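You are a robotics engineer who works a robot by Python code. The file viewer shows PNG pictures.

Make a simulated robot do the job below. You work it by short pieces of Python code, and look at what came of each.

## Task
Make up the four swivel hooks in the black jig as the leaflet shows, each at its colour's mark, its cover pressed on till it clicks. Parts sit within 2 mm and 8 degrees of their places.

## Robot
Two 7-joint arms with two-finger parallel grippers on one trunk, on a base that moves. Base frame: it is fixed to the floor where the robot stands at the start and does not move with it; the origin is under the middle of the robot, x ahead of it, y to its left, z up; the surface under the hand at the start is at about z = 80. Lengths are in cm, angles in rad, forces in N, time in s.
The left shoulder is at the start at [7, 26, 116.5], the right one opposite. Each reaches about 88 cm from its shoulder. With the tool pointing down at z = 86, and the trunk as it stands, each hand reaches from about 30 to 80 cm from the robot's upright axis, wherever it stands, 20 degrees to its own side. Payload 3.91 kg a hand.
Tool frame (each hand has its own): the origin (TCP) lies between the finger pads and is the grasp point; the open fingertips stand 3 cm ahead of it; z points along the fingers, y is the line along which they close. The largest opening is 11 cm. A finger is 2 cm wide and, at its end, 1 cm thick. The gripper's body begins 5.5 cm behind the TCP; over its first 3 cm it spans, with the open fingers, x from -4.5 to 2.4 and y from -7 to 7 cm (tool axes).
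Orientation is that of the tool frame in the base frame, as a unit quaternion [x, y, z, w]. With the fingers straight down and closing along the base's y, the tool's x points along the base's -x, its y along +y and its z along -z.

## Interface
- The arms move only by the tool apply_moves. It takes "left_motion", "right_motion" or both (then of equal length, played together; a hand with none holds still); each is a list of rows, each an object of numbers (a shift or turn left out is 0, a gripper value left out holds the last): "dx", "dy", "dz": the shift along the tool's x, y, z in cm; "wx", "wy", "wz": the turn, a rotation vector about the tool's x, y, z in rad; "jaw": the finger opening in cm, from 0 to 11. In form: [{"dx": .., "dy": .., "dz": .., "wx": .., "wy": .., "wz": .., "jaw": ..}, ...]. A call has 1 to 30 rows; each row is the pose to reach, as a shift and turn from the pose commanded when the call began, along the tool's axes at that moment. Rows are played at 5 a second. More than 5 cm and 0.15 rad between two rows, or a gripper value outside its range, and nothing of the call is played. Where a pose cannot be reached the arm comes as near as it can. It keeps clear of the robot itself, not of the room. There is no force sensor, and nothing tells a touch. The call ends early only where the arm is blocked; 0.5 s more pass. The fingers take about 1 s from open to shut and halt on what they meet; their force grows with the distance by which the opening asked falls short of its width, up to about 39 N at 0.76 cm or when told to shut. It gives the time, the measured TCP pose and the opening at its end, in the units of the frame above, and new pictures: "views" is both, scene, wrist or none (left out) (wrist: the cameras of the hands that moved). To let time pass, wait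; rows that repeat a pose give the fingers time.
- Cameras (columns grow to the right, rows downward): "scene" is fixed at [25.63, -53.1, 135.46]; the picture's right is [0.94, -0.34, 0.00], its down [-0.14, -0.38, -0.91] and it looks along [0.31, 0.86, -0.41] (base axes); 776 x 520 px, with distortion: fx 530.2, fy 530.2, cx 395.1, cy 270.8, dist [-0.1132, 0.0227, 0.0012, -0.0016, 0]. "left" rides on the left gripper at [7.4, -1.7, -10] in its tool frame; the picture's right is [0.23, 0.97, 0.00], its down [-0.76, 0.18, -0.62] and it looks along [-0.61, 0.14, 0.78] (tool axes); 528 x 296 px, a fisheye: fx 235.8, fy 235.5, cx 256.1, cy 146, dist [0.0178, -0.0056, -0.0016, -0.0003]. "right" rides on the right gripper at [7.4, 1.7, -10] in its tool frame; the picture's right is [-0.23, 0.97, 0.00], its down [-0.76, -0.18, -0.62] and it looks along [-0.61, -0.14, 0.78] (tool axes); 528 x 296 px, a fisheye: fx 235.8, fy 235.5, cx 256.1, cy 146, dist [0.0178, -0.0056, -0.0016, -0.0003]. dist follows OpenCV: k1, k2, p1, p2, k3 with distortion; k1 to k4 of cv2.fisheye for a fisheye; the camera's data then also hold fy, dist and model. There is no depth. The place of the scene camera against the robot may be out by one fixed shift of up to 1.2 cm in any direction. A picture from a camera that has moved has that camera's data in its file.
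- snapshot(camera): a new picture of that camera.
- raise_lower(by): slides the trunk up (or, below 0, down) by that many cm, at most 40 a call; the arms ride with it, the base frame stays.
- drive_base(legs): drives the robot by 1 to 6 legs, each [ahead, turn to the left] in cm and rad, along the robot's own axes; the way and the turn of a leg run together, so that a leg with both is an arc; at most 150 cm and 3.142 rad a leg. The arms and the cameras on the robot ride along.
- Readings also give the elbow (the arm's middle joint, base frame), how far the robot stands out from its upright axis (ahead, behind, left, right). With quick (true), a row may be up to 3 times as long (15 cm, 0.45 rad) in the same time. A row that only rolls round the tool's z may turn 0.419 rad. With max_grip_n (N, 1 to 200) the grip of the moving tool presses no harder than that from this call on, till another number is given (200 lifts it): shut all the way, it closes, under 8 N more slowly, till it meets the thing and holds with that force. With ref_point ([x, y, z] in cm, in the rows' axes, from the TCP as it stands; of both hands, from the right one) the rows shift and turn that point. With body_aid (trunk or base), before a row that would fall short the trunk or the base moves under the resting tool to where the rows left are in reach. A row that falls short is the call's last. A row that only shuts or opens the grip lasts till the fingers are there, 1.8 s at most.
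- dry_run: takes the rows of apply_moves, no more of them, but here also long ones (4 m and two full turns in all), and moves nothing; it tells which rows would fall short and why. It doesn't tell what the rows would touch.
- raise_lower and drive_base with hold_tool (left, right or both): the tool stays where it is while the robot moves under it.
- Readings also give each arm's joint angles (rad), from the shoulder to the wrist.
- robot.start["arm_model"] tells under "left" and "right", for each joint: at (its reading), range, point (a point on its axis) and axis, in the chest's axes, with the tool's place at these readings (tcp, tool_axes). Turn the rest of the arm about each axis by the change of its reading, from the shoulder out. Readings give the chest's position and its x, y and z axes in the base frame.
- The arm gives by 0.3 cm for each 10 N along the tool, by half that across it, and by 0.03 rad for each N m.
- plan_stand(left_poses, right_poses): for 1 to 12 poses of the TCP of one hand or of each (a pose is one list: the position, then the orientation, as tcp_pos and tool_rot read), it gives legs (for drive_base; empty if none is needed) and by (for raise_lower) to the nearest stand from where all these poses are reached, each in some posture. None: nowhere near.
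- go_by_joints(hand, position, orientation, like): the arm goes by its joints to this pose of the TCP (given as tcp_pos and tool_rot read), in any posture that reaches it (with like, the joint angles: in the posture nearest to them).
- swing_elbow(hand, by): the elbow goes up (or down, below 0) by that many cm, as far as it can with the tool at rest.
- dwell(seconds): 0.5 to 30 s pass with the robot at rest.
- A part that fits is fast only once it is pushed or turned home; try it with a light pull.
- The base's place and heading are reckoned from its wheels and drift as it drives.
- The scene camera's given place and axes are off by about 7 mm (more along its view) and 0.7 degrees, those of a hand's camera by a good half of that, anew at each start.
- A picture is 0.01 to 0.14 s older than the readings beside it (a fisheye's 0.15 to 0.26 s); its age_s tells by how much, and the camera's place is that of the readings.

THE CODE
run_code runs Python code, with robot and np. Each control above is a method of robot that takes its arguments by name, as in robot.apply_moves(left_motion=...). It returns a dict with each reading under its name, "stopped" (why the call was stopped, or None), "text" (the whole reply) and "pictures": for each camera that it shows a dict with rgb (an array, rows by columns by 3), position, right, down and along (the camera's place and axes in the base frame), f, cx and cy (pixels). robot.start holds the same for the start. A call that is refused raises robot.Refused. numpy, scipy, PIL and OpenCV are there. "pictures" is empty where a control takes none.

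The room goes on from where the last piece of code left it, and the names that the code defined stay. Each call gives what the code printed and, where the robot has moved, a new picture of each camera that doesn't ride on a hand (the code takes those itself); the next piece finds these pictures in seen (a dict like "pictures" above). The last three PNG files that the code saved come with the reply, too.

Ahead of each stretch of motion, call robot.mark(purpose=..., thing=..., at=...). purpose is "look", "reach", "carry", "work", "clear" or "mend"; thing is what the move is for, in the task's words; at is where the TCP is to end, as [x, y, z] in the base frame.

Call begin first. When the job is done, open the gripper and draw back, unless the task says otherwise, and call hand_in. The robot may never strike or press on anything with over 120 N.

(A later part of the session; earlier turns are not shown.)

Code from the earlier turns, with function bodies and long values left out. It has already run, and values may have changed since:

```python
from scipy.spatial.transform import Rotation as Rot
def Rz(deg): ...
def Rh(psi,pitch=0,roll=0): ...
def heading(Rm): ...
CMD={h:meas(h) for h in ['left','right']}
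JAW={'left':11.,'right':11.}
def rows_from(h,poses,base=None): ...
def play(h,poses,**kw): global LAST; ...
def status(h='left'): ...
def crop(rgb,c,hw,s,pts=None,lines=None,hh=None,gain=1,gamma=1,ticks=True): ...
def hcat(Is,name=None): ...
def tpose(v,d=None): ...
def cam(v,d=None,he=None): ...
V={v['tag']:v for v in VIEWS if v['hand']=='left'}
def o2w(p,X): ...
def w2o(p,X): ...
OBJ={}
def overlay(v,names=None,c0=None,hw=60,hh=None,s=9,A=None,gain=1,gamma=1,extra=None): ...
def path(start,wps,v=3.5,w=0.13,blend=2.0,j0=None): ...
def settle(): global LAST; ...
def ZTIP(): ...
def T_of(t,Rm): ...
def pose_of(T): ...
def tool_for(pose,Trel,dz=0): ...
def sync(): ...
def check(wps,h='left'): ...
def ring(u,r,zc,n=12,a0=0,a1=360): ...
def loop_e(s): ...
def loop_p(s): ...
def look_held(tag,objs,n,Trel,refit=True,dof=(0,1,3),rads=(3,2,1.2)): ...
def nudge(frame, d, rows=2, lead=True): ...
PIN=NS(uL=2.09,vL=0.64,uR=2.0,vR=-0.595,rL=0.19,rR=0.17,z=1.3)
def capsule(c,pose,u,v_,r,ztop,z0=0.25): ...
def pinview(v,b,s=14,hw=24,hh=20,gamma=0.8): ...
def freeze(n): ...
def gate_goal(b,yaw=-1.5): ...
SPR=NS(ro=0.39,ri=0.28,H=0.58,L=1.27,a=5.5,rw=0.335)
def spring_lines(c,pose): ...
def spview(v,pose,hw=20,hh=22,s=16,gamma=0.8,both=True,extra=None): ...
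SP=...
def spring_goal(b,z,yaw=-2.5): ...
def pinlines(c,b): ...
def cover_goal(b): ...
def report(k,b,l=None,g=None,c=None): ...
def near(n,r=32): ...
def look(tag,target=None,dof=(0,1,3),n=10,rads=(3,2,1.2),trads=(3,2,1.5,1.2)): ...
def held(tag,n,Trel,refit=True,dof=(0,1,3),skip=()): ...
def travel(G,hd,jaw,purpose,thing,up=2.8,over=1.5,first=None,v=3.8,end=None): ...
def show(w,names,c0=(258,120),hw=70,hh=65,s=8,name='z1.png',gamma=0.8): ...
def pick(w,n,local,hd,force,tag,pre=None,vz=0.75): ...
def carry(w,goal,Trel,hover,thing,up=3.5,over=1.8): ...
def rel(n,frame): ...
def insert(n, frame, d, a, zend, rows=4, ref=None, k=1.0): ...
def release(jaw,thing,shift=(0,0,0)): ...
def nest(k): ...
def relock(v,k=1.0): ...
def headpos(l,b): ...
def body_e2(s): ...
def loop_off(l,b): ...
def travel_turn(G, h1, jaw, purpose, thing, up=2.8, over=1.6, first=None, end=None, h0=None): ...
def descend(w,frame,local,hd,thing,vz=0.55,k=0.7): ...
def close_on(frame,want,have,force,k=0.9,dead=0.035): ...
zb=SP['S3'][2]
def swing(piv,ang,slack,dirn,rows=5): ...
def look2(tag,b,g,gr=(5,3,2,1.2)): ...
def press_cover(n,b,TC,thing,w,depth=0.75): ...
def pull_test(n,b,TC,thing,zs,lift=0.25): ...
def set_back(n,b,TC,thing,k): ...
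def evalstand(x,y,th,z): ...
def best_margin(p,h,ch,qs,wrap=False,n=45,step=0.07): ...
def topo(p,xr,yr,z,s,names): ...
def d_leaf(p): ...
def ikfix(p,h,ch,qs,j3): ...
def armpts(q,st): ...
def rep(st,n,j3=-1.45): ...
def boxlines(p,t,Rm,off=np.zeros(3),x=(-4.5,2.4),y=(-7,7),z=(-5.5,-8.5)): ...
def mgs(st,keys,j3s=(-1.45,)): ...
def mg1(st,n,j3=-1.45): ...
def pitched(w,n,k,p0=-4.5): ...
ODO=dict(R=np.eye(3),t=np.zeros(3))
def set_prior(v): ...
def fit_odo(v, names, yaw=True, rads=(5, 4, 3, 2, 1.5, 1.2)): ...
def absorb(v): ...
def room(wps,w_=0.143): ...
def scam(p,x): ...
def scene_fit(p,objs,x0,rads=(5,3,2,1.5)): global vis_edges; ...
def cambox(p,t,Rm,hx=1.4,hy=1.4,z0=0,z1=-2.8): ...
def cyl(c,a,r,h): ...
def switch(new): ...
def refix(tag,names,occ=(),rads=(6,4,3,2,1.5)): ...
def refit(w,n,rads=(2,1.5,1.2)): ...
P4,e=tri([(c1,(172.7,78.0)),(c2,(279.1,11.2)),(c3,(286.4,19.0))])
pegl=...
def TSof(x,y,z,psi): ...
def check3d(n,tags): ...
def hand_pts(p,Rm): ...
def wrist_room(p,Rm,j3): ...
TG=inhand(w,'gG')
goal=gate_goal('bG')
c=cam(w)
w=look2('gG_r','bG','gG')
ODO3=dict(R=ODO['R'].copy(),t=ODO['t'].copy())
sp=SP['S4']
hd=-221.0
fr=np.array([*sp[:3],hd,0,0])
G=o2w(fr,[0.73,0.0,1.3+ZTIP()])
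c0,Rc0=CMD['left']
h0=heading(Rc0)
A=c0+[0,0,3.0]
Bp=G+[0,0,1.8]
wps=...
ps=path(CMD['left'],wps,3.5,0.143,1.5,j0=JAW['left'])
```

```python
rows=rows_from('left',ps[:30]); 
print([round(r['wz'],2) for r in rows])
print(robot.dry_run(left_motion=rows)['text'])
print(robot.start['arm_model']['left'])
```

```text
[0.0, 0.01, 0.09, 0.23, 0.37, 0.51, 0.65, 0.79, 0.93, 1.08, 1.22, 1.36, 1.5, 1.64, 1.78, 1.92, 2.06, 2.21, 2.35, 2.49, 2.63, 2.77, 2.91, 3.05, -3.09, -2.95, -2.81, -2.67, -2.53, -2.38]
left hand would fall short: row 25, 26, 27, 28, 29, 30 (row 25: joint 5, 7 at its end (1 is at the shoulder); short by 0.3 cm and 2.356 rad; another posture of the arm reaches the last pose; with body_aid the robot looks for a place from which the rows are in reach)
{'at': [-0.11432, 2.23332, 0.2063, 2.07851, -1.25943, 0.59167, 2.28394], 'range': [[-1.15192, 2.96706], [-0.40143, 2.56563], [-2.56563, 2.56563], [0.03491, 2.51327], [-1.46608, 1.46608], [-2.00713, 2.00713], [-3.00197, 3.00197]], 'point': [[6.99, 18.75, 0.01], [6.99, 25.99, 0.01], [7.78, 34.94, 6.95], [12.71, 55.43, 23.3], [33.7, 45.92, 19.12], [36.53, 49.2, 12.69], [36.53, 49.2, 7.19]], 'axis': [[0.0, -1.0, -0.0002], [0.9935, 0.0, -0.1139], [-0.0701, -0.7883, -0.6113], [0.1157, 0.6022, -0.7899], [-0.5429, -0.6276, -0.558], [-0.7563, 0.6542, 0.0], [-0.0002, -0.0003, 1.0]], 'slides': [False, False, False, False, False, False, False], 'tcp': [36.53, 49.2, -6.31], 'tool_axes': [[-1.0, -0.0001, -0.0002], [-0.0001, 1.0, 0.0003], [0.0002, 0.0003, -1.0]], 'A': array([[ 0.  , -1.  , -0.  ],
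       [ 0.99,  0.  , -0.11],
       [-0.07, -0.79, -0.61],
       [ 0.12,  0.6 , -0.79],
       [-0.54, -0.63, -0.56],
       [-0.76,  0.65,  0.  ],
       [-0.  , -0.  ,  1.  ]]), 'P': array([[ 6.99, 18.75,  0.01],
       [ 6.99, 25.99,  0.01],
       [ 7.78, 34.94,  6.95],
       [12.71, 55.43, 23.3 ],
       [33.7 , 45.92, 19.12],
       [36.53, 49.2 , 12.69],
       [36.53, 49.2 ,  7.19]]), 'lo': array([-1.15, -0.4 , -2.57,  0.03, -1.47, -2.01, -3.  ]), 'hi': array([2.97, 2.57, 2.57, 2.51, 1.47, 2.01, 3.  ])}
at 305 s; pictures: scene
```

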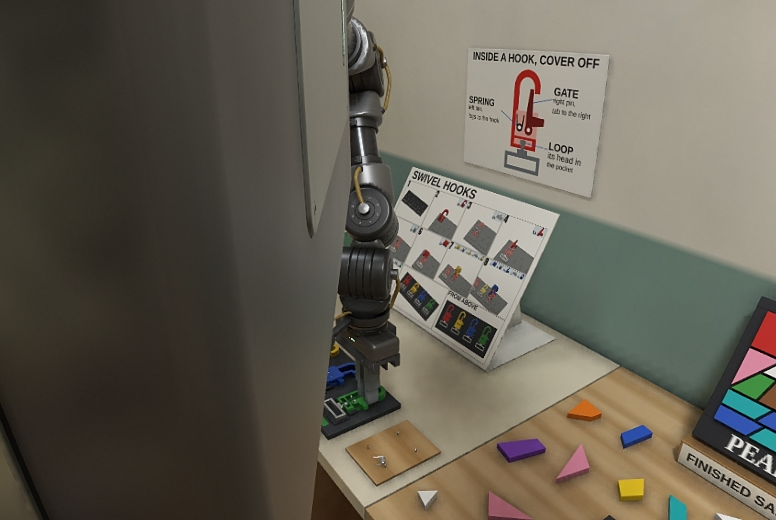

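```python
def rows_from(h,poses,base=None):
    p0,Rm0=base or CMD[h]; rows=[]; prev=np.zeros(3)
    for p,Rm,j in poses:
        d=Rm0.T@(p-p0); w=Rot.from_matrix(Rm0.T@Rm).as_rotvec(); n=np.linalg.norm(w)
        if n>1e-6:
            w2=w*(1-2*np.pi/n)
            if np.linalg.norm(w2-prev)<np.linalg.norm(w-prev): w=w2
        prev=w
        row=dict(dx=float(d[0]),dy=float(d[1]),dz=float(d[2]),wx=float(w[0]),wy=float(w[1]),wz=float(w[2]))
        if j is not None: row['jaw']=float(j)
        rows.append(row)
    return rows
c0,Rc0=CMD['left']; h0=heading(Rc0)
ang=np.cumsum([0,0.02,0.11]+[0.147]*26+[0.11]); print(len(ang),h0-np.degrees(ang[-1]))
ps=[]
for i in range(30):
    s=np.clip((i-1)/27,0,1); f=0.5*s+0.5*(3*s*s-2*s**3)
    z=np.interp(i,[0,1,2,3,12,22,27,29],[c0[2]+0.7,c0[2]+1.7,c0[2]+2.5,c0[2]+2.8,c0[2]+2.6,G[2]+1.3,G[2]+0.3,G[2]])
    p=np.r_[c0[:2]+(G[:2]-c0[:2])*f,z]
    ps.append((p,Rc0 if i==0 else Rh(h0-np.degrees(ang[i])),None if i<3 else 1.7))
rows=rows_from('left',ps); print([round(r['wz'],2) for r in rows]); 
W=np.array([[r['wx'],r['wy'],r['wz']] for r in rows]); print(np.linalg.norm(np.diff(W,axis=0),axis=1).max())
print(robot.dry_run(left_motion=rows)['text'])
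```

```text
30 -217.49519910739394
[0.0, 0.02, 0.13, 0.28, 0.42, 0.57, 0.72, 0.87, 1.01, 1.16, 1.31, 1.45, 1.6, 1.75, 1.89, 2.04, 2.19, 2.33, 2.48, 2.63, 2.78, 2.92, 3.07, 3.22, 3.36, 3.51, 3.66, 3.8, 3.95, 4.06]
0.14700016253185774
every row is in reach
at 305 s; pictures: scene
```

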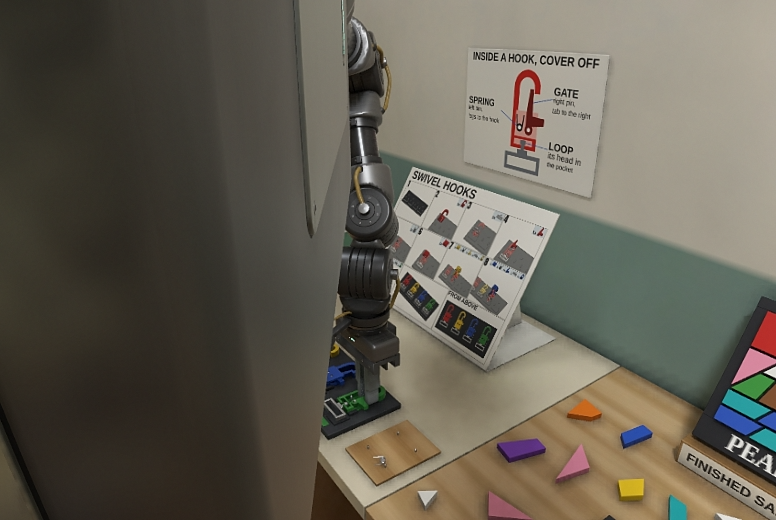

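```python
robot.mark(purpose='reach',thing='spring',at=(G-[0,0,0.97]).tolist())
play('left',ps,max_grip_n=200); status(); settle()
v=refix('S4_h0',['jig','brd','bG','bB'],rads=(6,5,4,3,2,1.5))
w=look('S4_h'); print(w2o(fr,tpose(w)[0]),heading(tpose(w)[1]))
c=cam(w)
spview(w,SP['S4'],hw=28,hh=26,s=13,extra=pegl(c,P4)).save('z1.png')
overlay(w,['jig','brd','bG','bB','gG'],c0=(264,148),hw=263,hh=147,s=2).save('z2.png')
```

```text
t 311.2 tcp [41.9   1.19 84.74] head 142.80 meas-cmd [-0.06  0.37 -0.09] rot [0.  0.  0.3] jaw 1.65 q [ 0.69  0.98 -2.1   2.11 -0.4  -0.95 -1.31] chest [18.07, -26.33, 142.12]
odo fit [-0.09  0.12 -0.08] [ 0.  0. -0.] [('jig', 91), ('brd', 59), ('bG', 85)]
ODO [ 0.14 -0.    0.  ] -0.22704289199601402
S4_h d [-0.01  0.02 -0.06] [-0.18  0.04 -0.09] jig:84,0.24 | brd:71,0.39 | bG:68,0.31 | gG:66,0.44
true-cmd [ 0.04  0.13 -0.08] [-0.19  0.04  0.04] jaw 1.65
[ 0.78 -0.13  4.1 ] 142.54118584672847
at 312 s; pictures: scene, z1.png, z2.png
```

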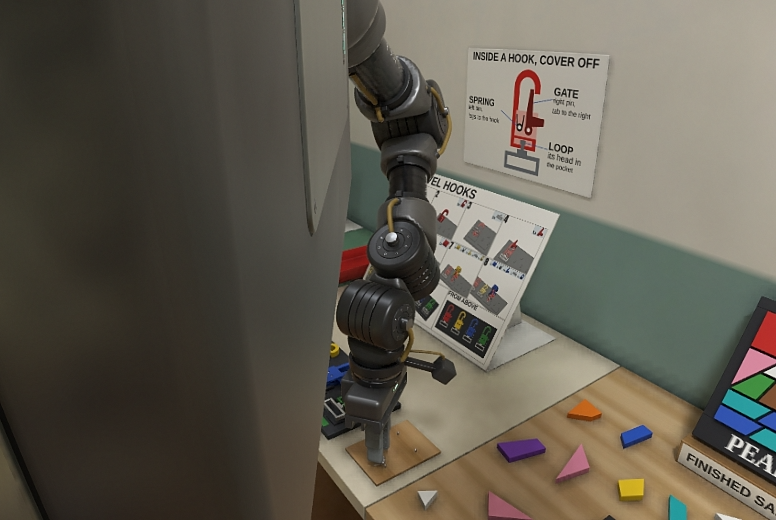

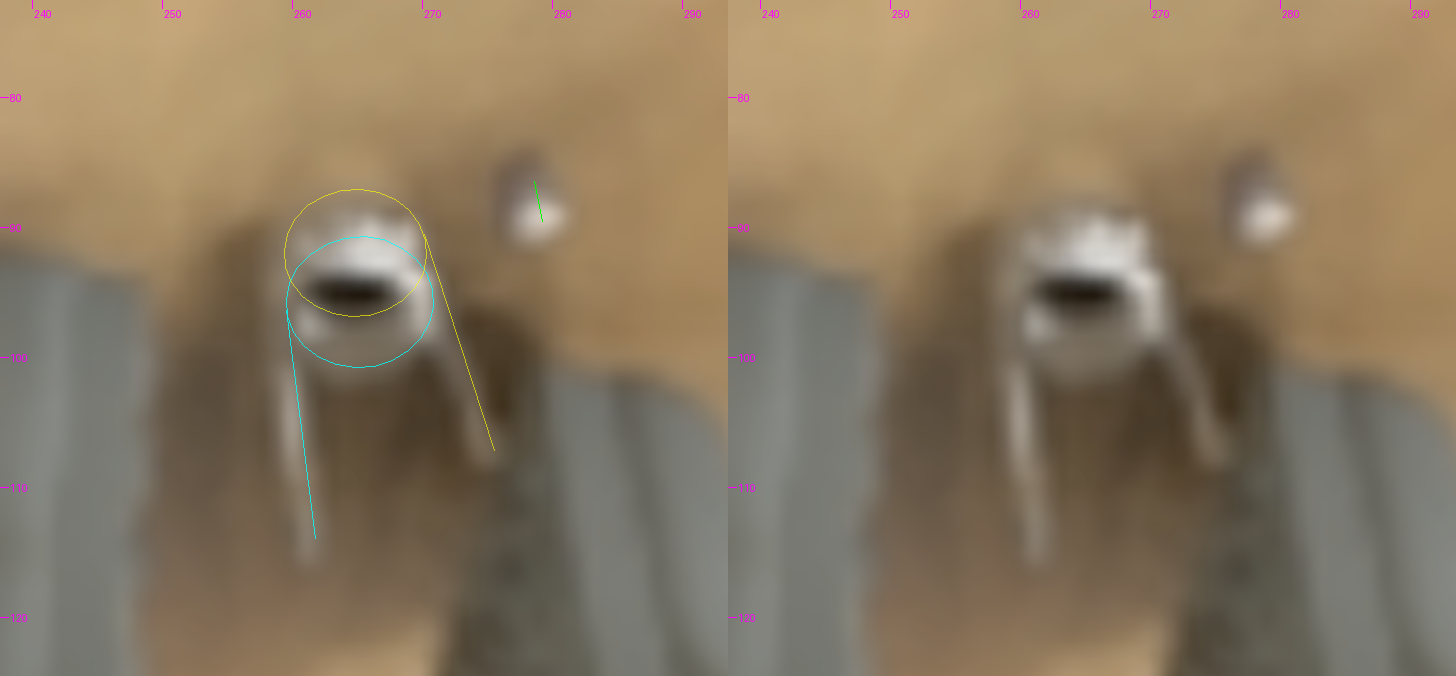

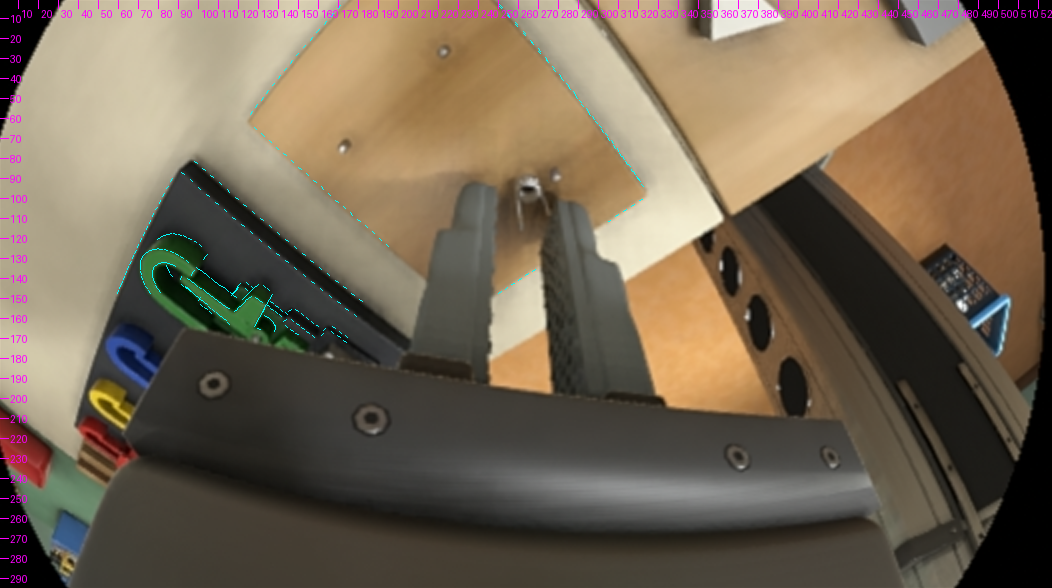

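```python
SP['S4'][:3]=o2w(fr,[0.02,-0.035,0]); hd=139.5; fr=np.array([*SP['S4'][:3],hd,0,0])
descend(w,fr,[0.73,0.0,0.33],hd,'spring',vz=0.5)
w=look('S4_g'); have=w2o(fr,tpose(w)[0]); print(have,have[2]-ZTIP(),heading(tpose(w)[1]),'peg in tool',tpose(w)[1].T@(P4-tpose(w)[0]))
spview(w,SP['S4'],hw=28,hh=26,s=13,extra=pegl(cam(w),P4)).save('z1.png')
```

```text
t 312.7 tcp [41.78  1.07 84.02] head 139.87 meas-cmd [-0.18  0.21  0.16] rot [-0.11  0.04  0.37] jaw 1.65 q [ 0.68  0.97 -2.11  2.08 -0.37 -0.94 -1.38] chest [18.05, -26.3, 142.12]
S4_g d [ 0.07 -0.03 -0.1 ] [-0.1   0.03 -0.03] jig:57,0.19 | brd:48,0.27 | bG:43,0.60 | gG:23,0.81
true-cmd [ 0.02 -0.06  0.05] [-0.16  0.07  0.18] jaw 1.65
[0.68 0.04 3.25] 0.37794516054083704 139.6769139818419 peg in tool [1.29 0.73 2.79]
at 313 s; pictures: scene, z1.png
```

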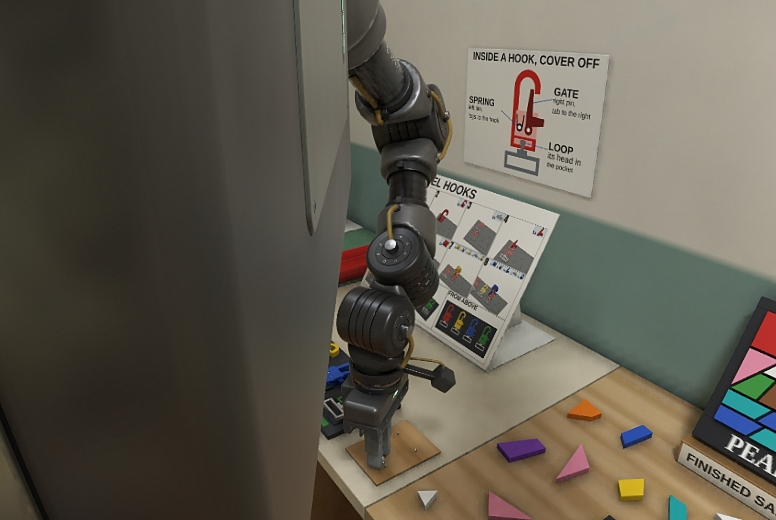

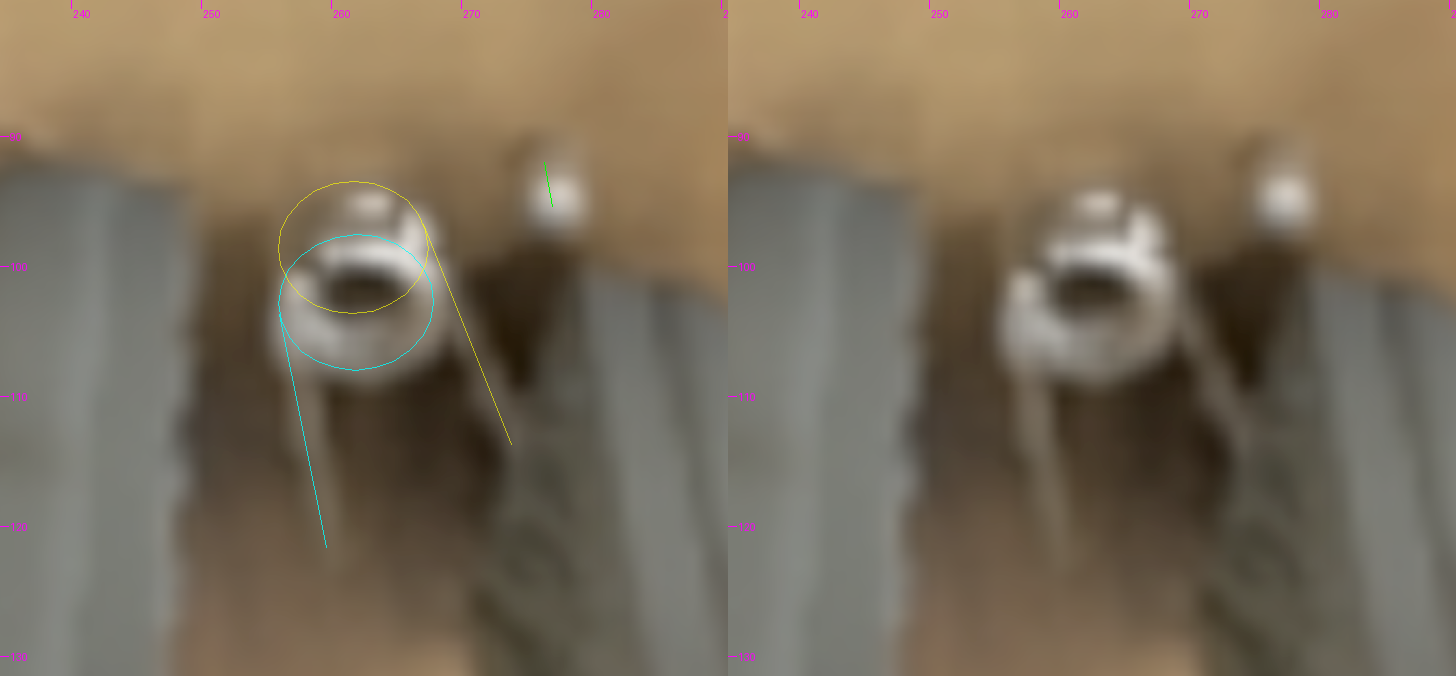

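```python
for t in ['S2_g','S2_c','S3_g','S3_c','S4_g']:
    if t in V: v=V[t]; print(t,v['tcp'][2],v['traw'][2],tpose(v)[0][2]-zb,v['d'][2])
hcat([crop(V[t]['rgb'],(263,105),20,12,hh=22,gamma=0.7) for t in ['S2_g','S4_g','S2_c']],'z1.png')
```

```text
S2_g 83.92 83.96279277928625 3.2388823383094802 -0.06495937585355505
S2_c 83.92 83.9469970030567 3.2191305566860677 -0.0689153812474211
Traceback (most recent call last):
  File "code209", line 2, in <module>
    if t in V: v=V[t]; print(t,v['tcp'][2],v['traw'][2],tpose(v)[0][2]-zb,v['d'][2])
                                           ~^^^^^^^^
KeyError: 'traw'
at 313 s; pictures: none, as the robot has not moved
```

```python
print(w['traw'][2],w['d'][2])
close_on(fr,[have[0]+0.0,have[1],have[2]-0.07],have,8)
w=look('S4_c'); have=w2o(fr,tpose(w)[0]); print(have,have[2]-ZTIP(),heading(tpose(w)[1]),w['traw'][2])
TS4=TSof(0.68,0.025,3.22,28); ps=pose_of(T_of(*tpose(w))@TS4); print(ps)
spview(w,ps,hw=20,hh=22,s=17,gamma=0.65).save('z1.png')
hcat([crop(V[t]['rgb'],(263,108),16,14,hh=26,gamma=0.6) for t in ['S2_c','S4_c','S2_o']],'z2.png')
```

```text
84.01567880871403 -0.10378011254590608
t 314.3 tcp [41.78  1.12 83.83] head 139.87 meas-cmd [-0.18  0.26  0.03] rot [-0.11  0.04  0.37] jaw 0.73 q [ 0.68  0.97 -2.11  2.08 -0.36 -0.94 -1.38] chest [18.06, -26.32, 142.12]
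S4_c d [ 0.08 -0.04 -0.02] [-0.06  0.03 -0.03] jig:61,0.24 | brd:45,0.32 | bG:43,0.54 | gG:23,1.05
true-cmd [-0.   -0.01  0.03] [-0.14  0.09  0.2 ] jaw 0.73
[0.73 0.01 3.17] 0.29638036331806905 139.70403960828494 83.8456900866215
[ 42.45   0.38  80.61 167.7    0.15  -0.05]
at 315 s; pictures: scene, z1.png, z2.png
```

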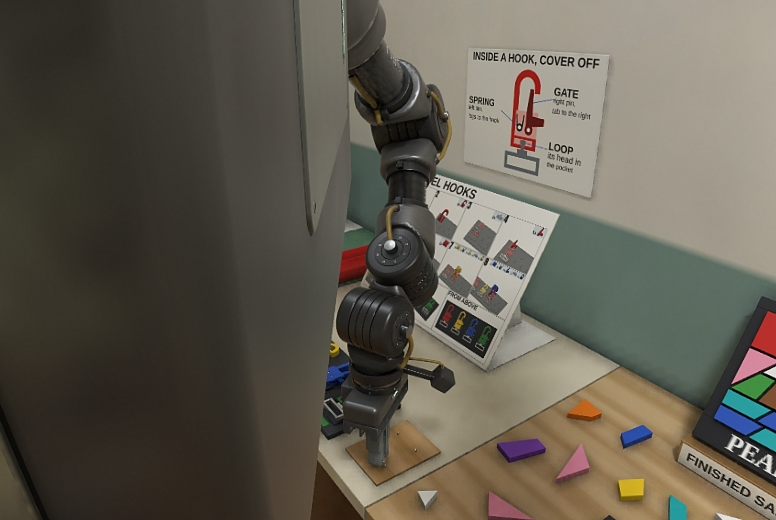

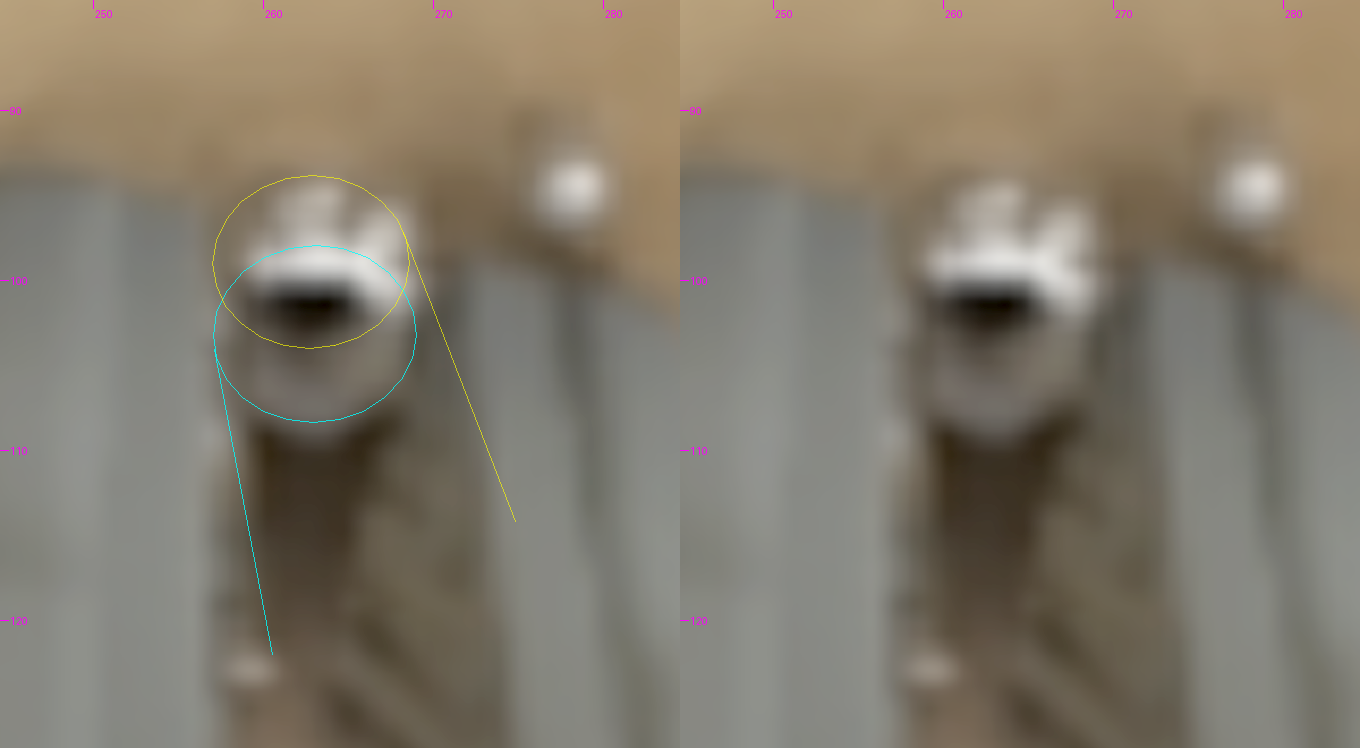

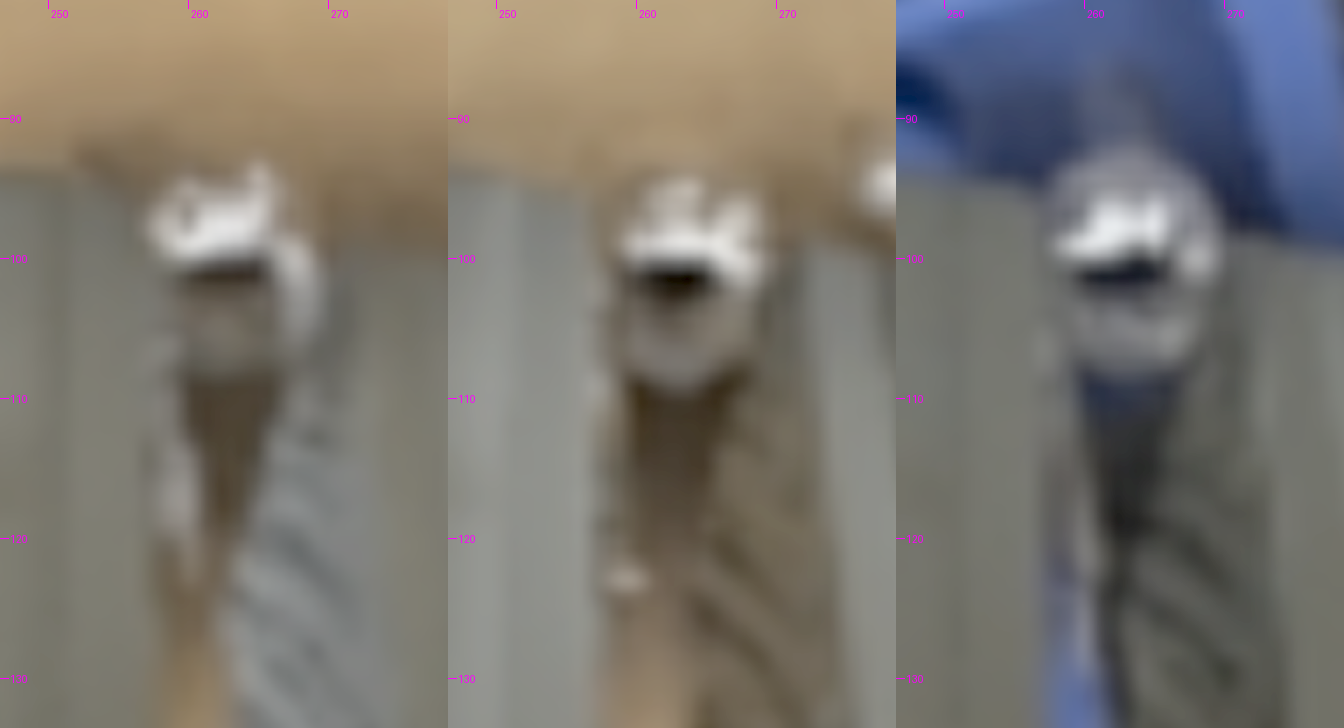

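```python
c=cam(w)
for psi in (22,24,25,26,28):
    T_=TSof(0.68,0.025,3.17,psi); p_=pose_of(T_of(*tpose(w))@T_); print(psi,spring_lines(c,p_)[2][0][1], spring_lines(c,p_)[0][0][:-1].mean(0))
c2=cam(V['S2_o']); p_=pose_of(T_of(*tpose(V['S2_o']))@TSof(0.68,0.025,3.22,27.7)); print('S2',spring_lines(c2,p_)[2][0][1],spring_lines(c2,p_)[0][0][:-1].mean(0))
TS4=TSof(0.69,0.025,3.17,25)
relock(w); ODOB4=dict(R=ODO['R'].copy(),t=ODO['t'].copy()); 
goal=spring_goal('bG',1.8,-1.5); t1,R1=tool_for(goal,TS4,0); print(goal,t1,heading(R1))
def turn_rows(c0,Rc0,G,h0,h1,zk,jaw=None,n0=2):
    tot=np.radians(abs(h1-h0)); m=int(np.ceil((tot-0.21)/0.146)); inc=[0]*(n0-1)+[0.02,0.1]+[(tot-0.21)/m]*m+[0.07,0.02]; ang=np.cumsum(inc); N=len(ang); out=[]
    for i in range(N):
        s=np.clip((i-n0+1)/(N-n0-1),0,1); f=0.5*s+0.5*(3*s*s-2*s**3)
        z=np.interp(i,*zk(N)); out.append((np.r_[c0[:2]+(G[:2]-c0[:2])*f,z],Rc0 if ang[i]==0 else Rh(h0+np.sign(h1-h0)*np.degrees(ang[i])),None if i<3 else jaw))
    return out
c0,Rc0=CMD['left']; tq=t1+[-0.09,0.08,0]*np.array(1.0)
pp=turn_rows(c0,Rc0,tq,heading(Rc0)-360,heading(R1),lambda N:([0,1,2,4,12,N-5,N-2,N-1],[c0[2]+0.6,c0[2]+1.5,c0[2]+2.2,c0[2]+2.9,t1[2]+1.3,t1[2]+1.2,t1[2]+0.3,t1[2]]))
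print(len(pp))
for p,Rm,j in pp: print(p,round(heading(Rm),1))
print(robot.dry_run(left_motion=rows_from('left',pp[:30]))['text'])
```

```text
22 [258.35 122.19] [263.07 103.62]
24 [259.09 122.31] [263.07 103.62]
25 [259.46 122.36] [263.07 103.62]
26 [259.83 122.4 ] [263.07 103.62]
28 [260.58 122.48] [263.07 103.62]
S2 [260.45 122.03] [263.05 103.22]
[41.68 13.84 82.95 13.79  0.    0.  ] [42.35 13.68 86.12] -11.214120376312884
29
[41.96  0.85 84.43] 139.6
[41.96  0.85 85.33] 140.8
[41.96  1.12 86.03] 146.5
[41.97  1.45 86.38] 154.7
[41.98  1.83 86.73] 162.9
[41.99  2.25 86.82] 171.1
[42.    2.71 86.9 ] 179.4
[42.01  3.21 86.99] -172.4
[42.02  3.74 87.08] -164.2
[42.04  4.29 87.16] -156.0
[42.05  4.87 87.25] -147.8
[42.06  5.46 87.33] -139.6
[42.08  6.07 87.42] -131.4
[42.09  6.68 87.41] -123.2
[42.11  7.3  87.4 ] -114.9
[42.12  7.92 87.4 ] -106.7
[42.14  8.54 87.39] -98.5
[42.15  9.15 87.38] -90.3
[42.16  9.74 87.37] -82.1
[42.18 10.31 87.36] -73.9
[42.19 10.87 87.35] -65.7
[42.2  11.4  87.35] -57.4
[42.21 11.89 87.34] -49.2
[42.23 12.35 87.33] -41.0
[42.24 12.78 87.32] -32.8
[42.24 13.15 87.02] -24.6
[42.25 13.48 86.72] -16.4
[42.26 13.76 86.42] -12.4
[42.26 13.76 86.12] -11.2
every row is in reach
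at 315 s; pictures: scene
```

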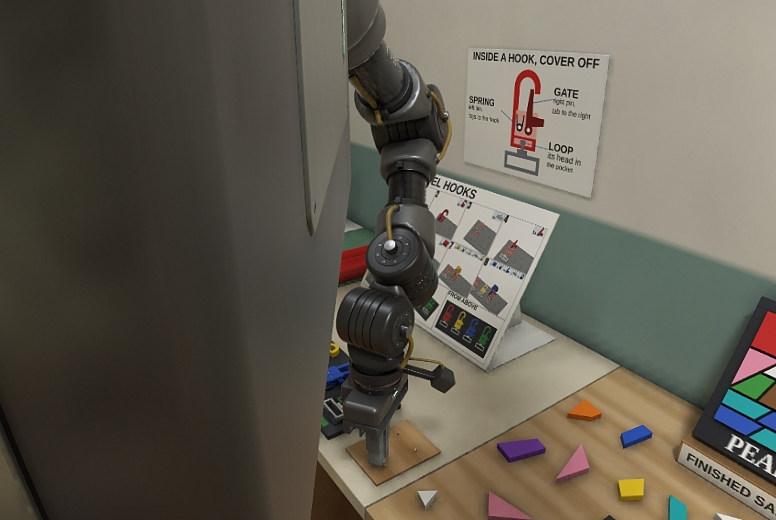

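```python
absorb(w); switch(ODO3); c0,Rc0=CMD['left']
pp=turn_rows(c0,Rc0,t1,heading(Rc0)-360,heading(R1),lambda N:([0,1,2,4,12,N-5,N-2,N-1],[c0[2]+0.6,c0[2]+1.5,c0[2]+2.2,c0[2]+2.9,t1[2]+1.3,t1[2]+1.2,t1[2]+0.3,t1[2]]))
print(len(pp),robot.dry_run(left_motion=rows_from('left',pp))['text'])
robot.mark(purpose='carry',thing='spring',at=(t1-[0,0,0.7]).tolist())
play('left',pp); status(); settle()
refix('S4_o0',['jig','brd','bB','cB'],occ=['bG','gG','l4'],rads=(5,4,3,2,1.5))
w=look('S4_o'); refit(w,'bG')
ps=pose_of(T_of(*tpose(w))@TS4); pb=OBJ['bG']['pose']; print('spring in body',w2o(pb,ps[:3]),ps[3]-pb[3],'pin',PIN.uL,PIN.vL)
spview(w,ps,hw=20,hh=24,s=17,gamma=0.65,extra=pinlines(cam(w),'bG')).save('z1.png')
show(w,['gG','bG','l4','jig'],c0=(262,100),hw=60,hh=60,name='z2.png')
```

```text
ODO [ 0.23 -0.02  0.  ] -0.25323002034756936
29 every row is in reach
t 321.1 tcp [42.02 13.98 86.15] head -11.36 meas-cmd [-0.33  0.3   0.03] rot [ 0.13  0.1  -0.15] jaw 0.73 q [ 0.43  1.34 -1.89  2.04 -0.16 -0.67  1.83] chest [18.06, -26.31, 142.06]
odo fit [0.03 0.03 0.  ] [0. 0. 0.] [('jig', 269), ('brd', 149), ('bB', 92), ('cB', 44)]
ODO [ 0.26 -0.09  0.  ] -0.22319902146258677
S4_o d [ 0.01 -0.02 -0.02] [ 0.1  -0.13 -0.  ] jig:224,0.62 | brd:149,0.51 | bR:40,0.22 | gR:42,0.27 | cR:5,0.36 | bY:86,0.25 | bG:95,0.23 | bB:78,0.33 | gY:44,0.32 | gG:13,0.33 | cY:64,0.25 | cB:44,0.32 | gB:32,0.43
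true-cmd [-0.02 -0.05  0.04] [ 0.23 -0.02 -0.46] jaw 0.73
bG refit [ 0.01 -0.01  0.  ] 0.25
spring in body [2.08 0.62 1.84] -2.209804789238616 pin 2.1 0.645
at 322 s; pictures: scene, z1.png, z2.png
```

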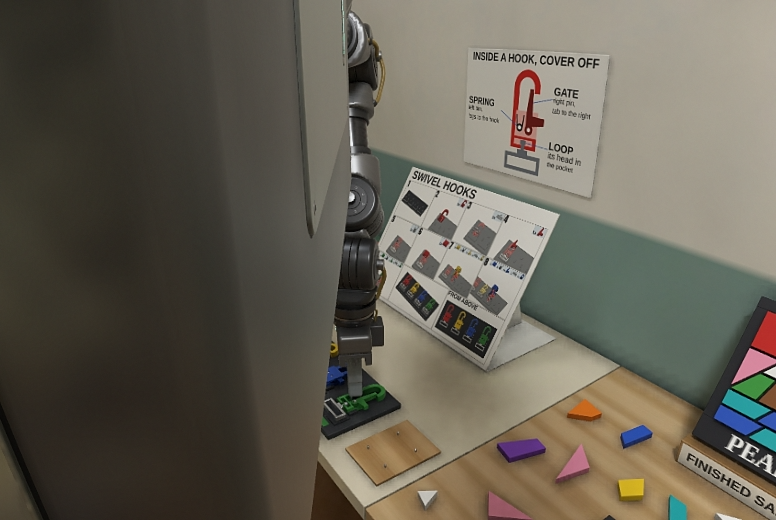

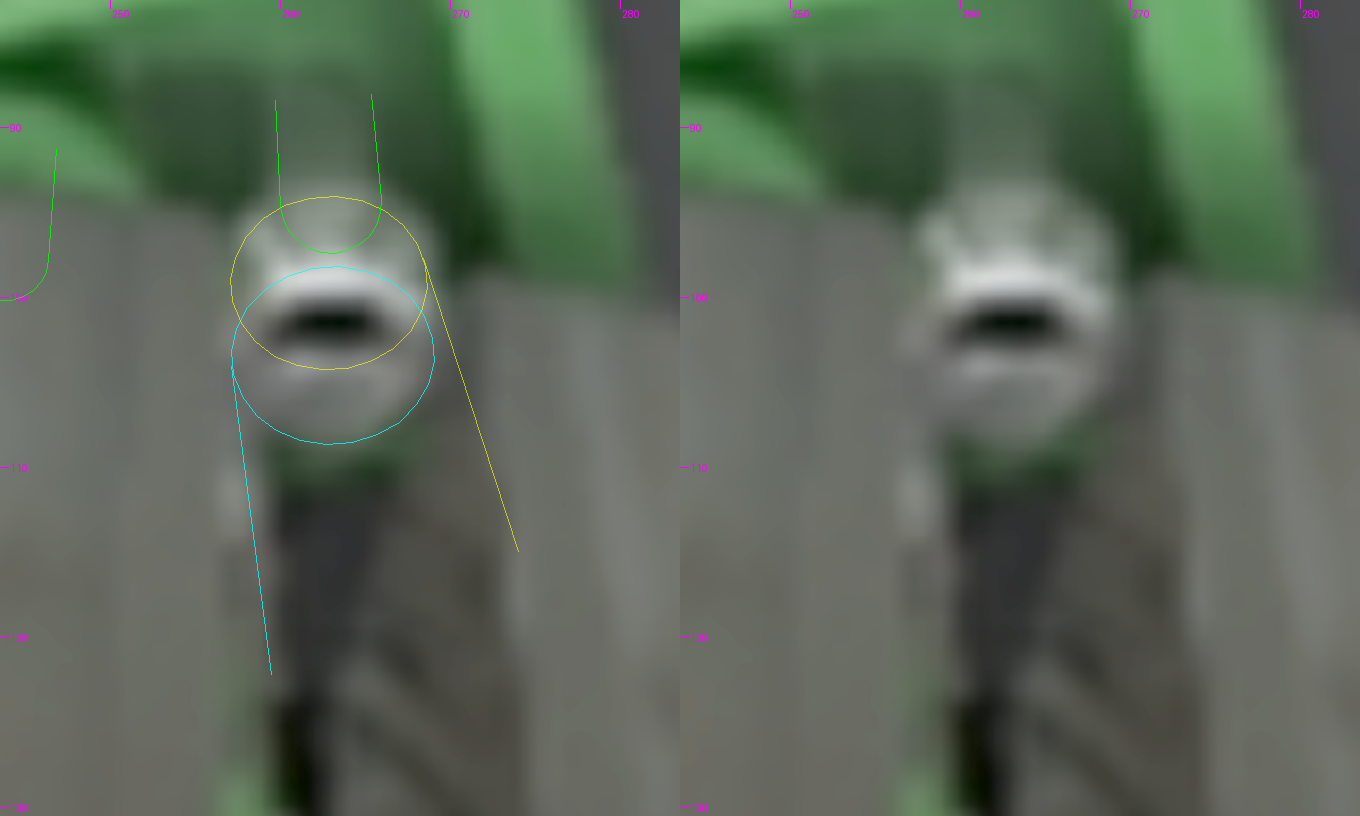

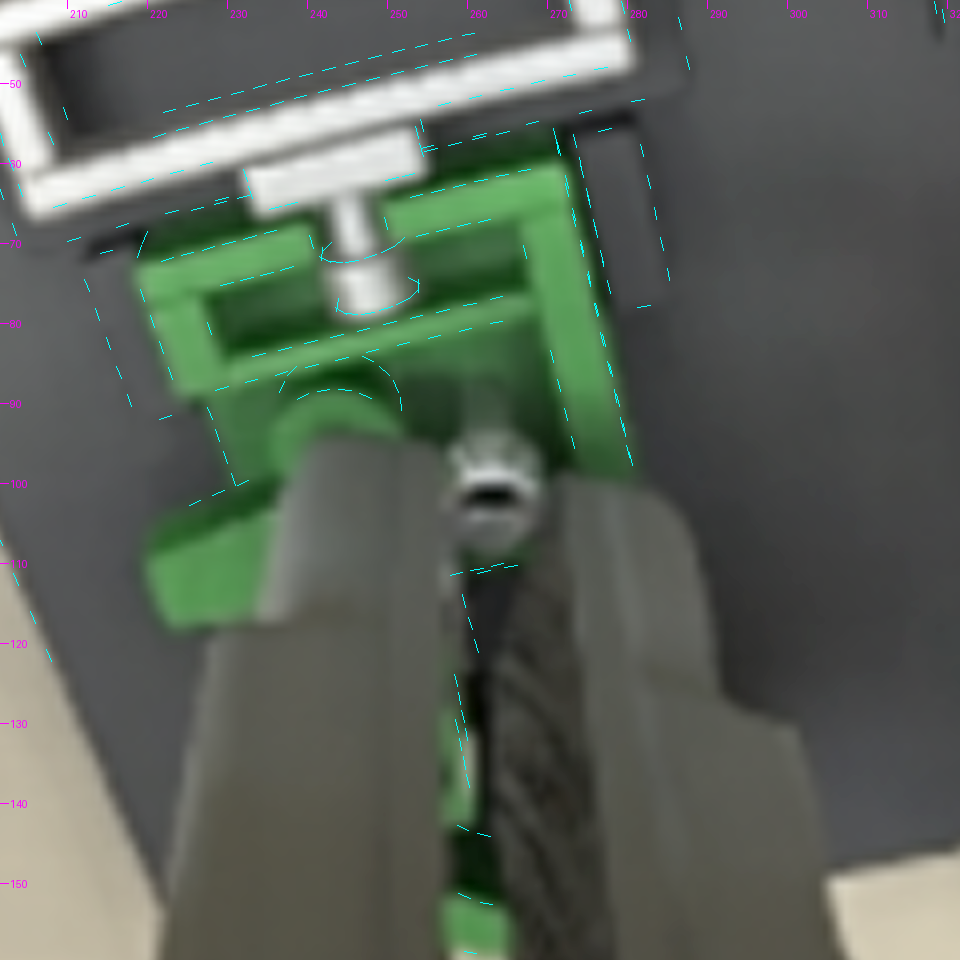

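```python
TS4=TSof(0.69,0.025,3.17,24); ps=pose_of(T_of(*tpose(w))@TS4); e=np.array([PIN.uL,PIN.vL,1.14])-w2o(pb,ps[:3]); print(e,ps[3]-pb[3])
c0,Rc0=CMD['left']; robot.mark(purpose='carry',thing='spring',at=(c0+[0,0,e[2]]).tolist())
D=Rz(pb[3])@np.array([e[0],e[1]*0.9,e[2]]); piv=c0+(ps[:3]-tpose(w)[0]); Q=Rz(1.3)
play('left',[(piv+Q@(c0-piv)+[D[0],D[1],D[2]*f],Q@Rc0,None) for f in (0.2,0.5,0.8,1.0)]); status(); settle()
w=look('S4_i'); refit(w,'bG'); pb=OBJ['bG']['pose']
ps=pose_of(T_of(*tpose(w))@TS4); print('spring in body',w2o(pb,ps[:3]),ps[3]-pb[3],'tips',w2o(pb,tpose(w)[0])[2]-ZTIP())
spview(w,ps,hw=20,hh=24,s=17,gamma=0.65,extra=pinlines(cam(w),'bG')).save('z1.png')
```

```text
[ 0.02  0.02 -0.7 ] -3.2097982708441766
t 322.7 tcp [42.18 14.01 85.51] head -9.98 meas-cmd [-0.19  0.29  0.09] rot [ 0.24  0.09 -0.07] jaw 0.73 q [ 0.42  1.33 -1.89  2.01 -0.15 -0.66  1.85] chest [18.06, -26.3, 142.06]
S4_i d [-0.05 -0.06 -0.03] [ 0.03 -0.11  0.02] jig:227,0.62 | brd:147,0.54 | bR:41,0.32 | gR:41,0.23 | cR:4,0.06 | bY:86,0.26 | bG:79,0.27 | bB:83,0.26 | gY:47,0.43 | gG:6,0.32 | cY:66,0.25 | cB:44,0.28 | gB:33,0.24
true-cmd [ 0.03 -0.05  0.07] [ 0.21 -0.01 -0.27] jaw 0.73
bG refit [ 0.01 -0.    0.  ] -0.13
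spring in body [2.13 0.63 1.17] -1.590736962830766 tips 1.4691832645260696
at 323 s; pictures: scene, z1.png
```

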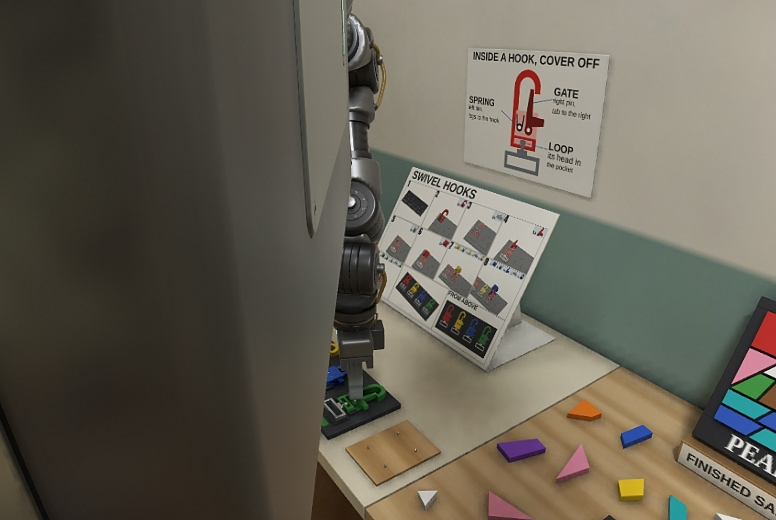

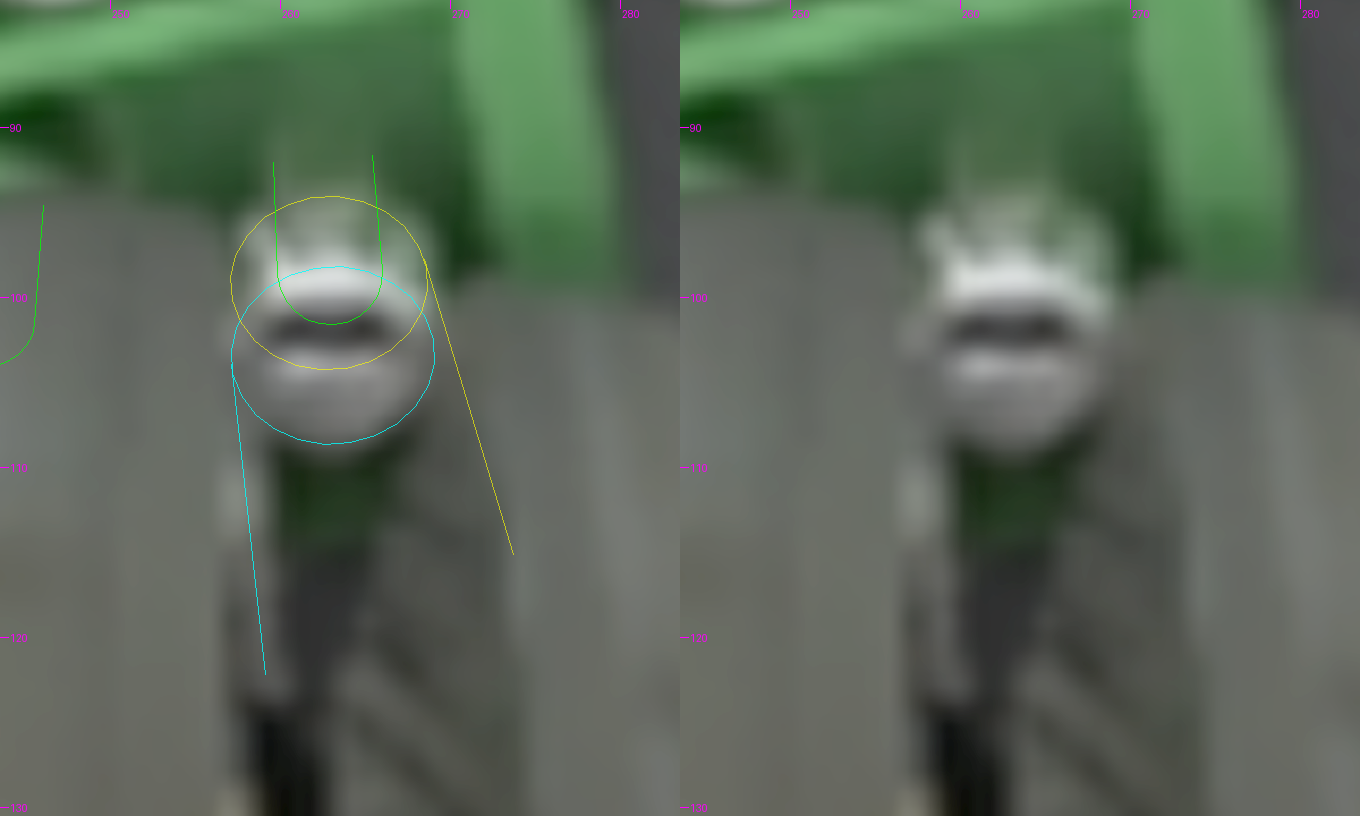

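```python
v=V['S2_i']; pB=OBJ['bB']['pose']; p_=pose_of(T_of(*tpose(v))@TSof(0.68,0.025,3.22,27.7)); print(w2o(pB,p_[:3]),p_[3]-pB[3],w2o(pB,tpose(v)[0])[2]-ZTIP())
hcat([crop(V[t]['rgb'],(263,104),16,14,hh=22,gamma=0.6) for t in ['S2_i','S4_i','S2_r']],'z2.png')
```

```text
[2.11 0.58 1.11] -1.229613860985797 1.4507452552015003
at 323 s; pictures: z2.png
```

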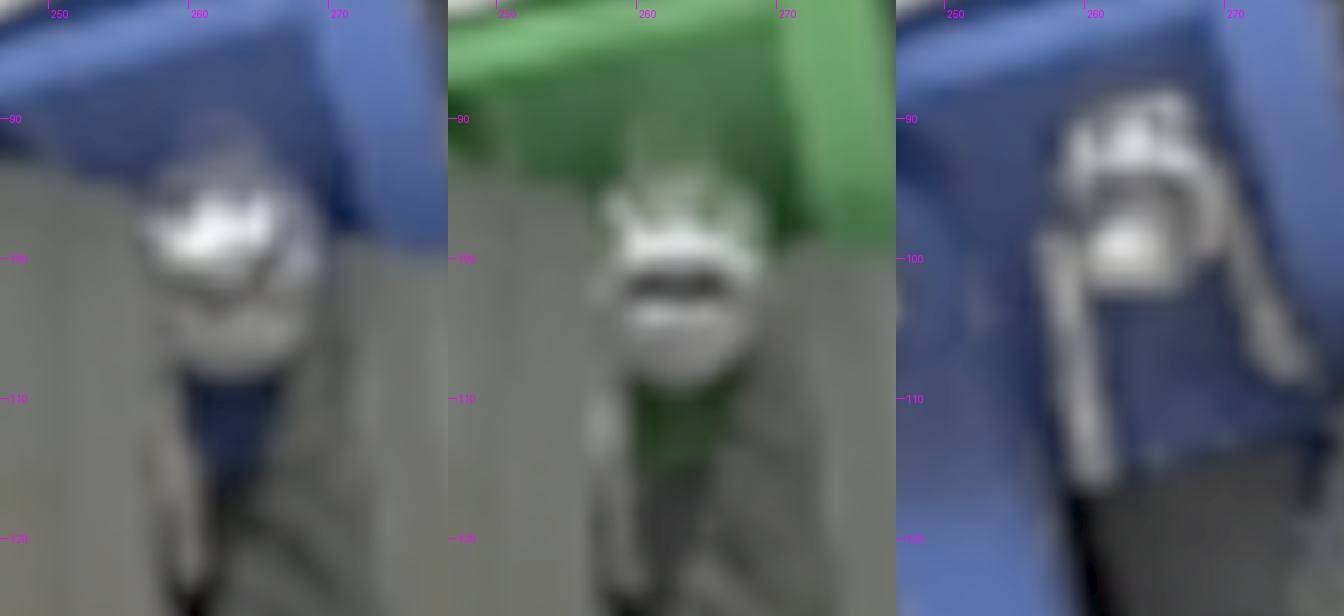

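```python
release(2.2,'spring',shift=(0,0,-0.04))
w=look('S4_r'); refit(w,'bG'); report(3,'bG','l4','gG')
spview(w,spring_goal('bG',0.28,0),hw=22,hh=24,s=16,gamma=0.6,extra=pinlines(cam(w),'bG')).save('z1.png')
```

```text
t 323.9 tcp [42.16 14.04 85.52] head -9.98 meas-cmd [-0.21  0.32  0.14] rot [ 0.25  0.21 -0.07] jaw 2.23 q [ 0.42  1.33 -1.88  2.01 -0.15 -0.66  1.85] chest [18.06, -26.31, 142.06]
S4_r d [-0.01 -0.01 -0.06] [ 0.01 -0.05 -0.08] jig:227,0.54 | brd:137,0.62 | bR:40,0.24 | gR:38,0.30 | bY:90,0.22 | bG:110,0.20 | bB:84,0.29 | gY:49,0.41 | gG:25,0.24 | cY:66,0.38 | cB:44,0.27 | gB:35,0.43
true-cmd [ 0.13 -0.06  0.1 ] [ 0.16  0.08 -0.33] jaw 2.23
bG refit [-0.  0.  0.] 0.01
body in nest [-0.02 -0.05  0.  ] 0.1
loop head [0.68 0.02 0.25] 0.0
gate [ 1.93 -0.6   0.3 ] -0.3
at 324 s; pictures: scene, z1.png
```

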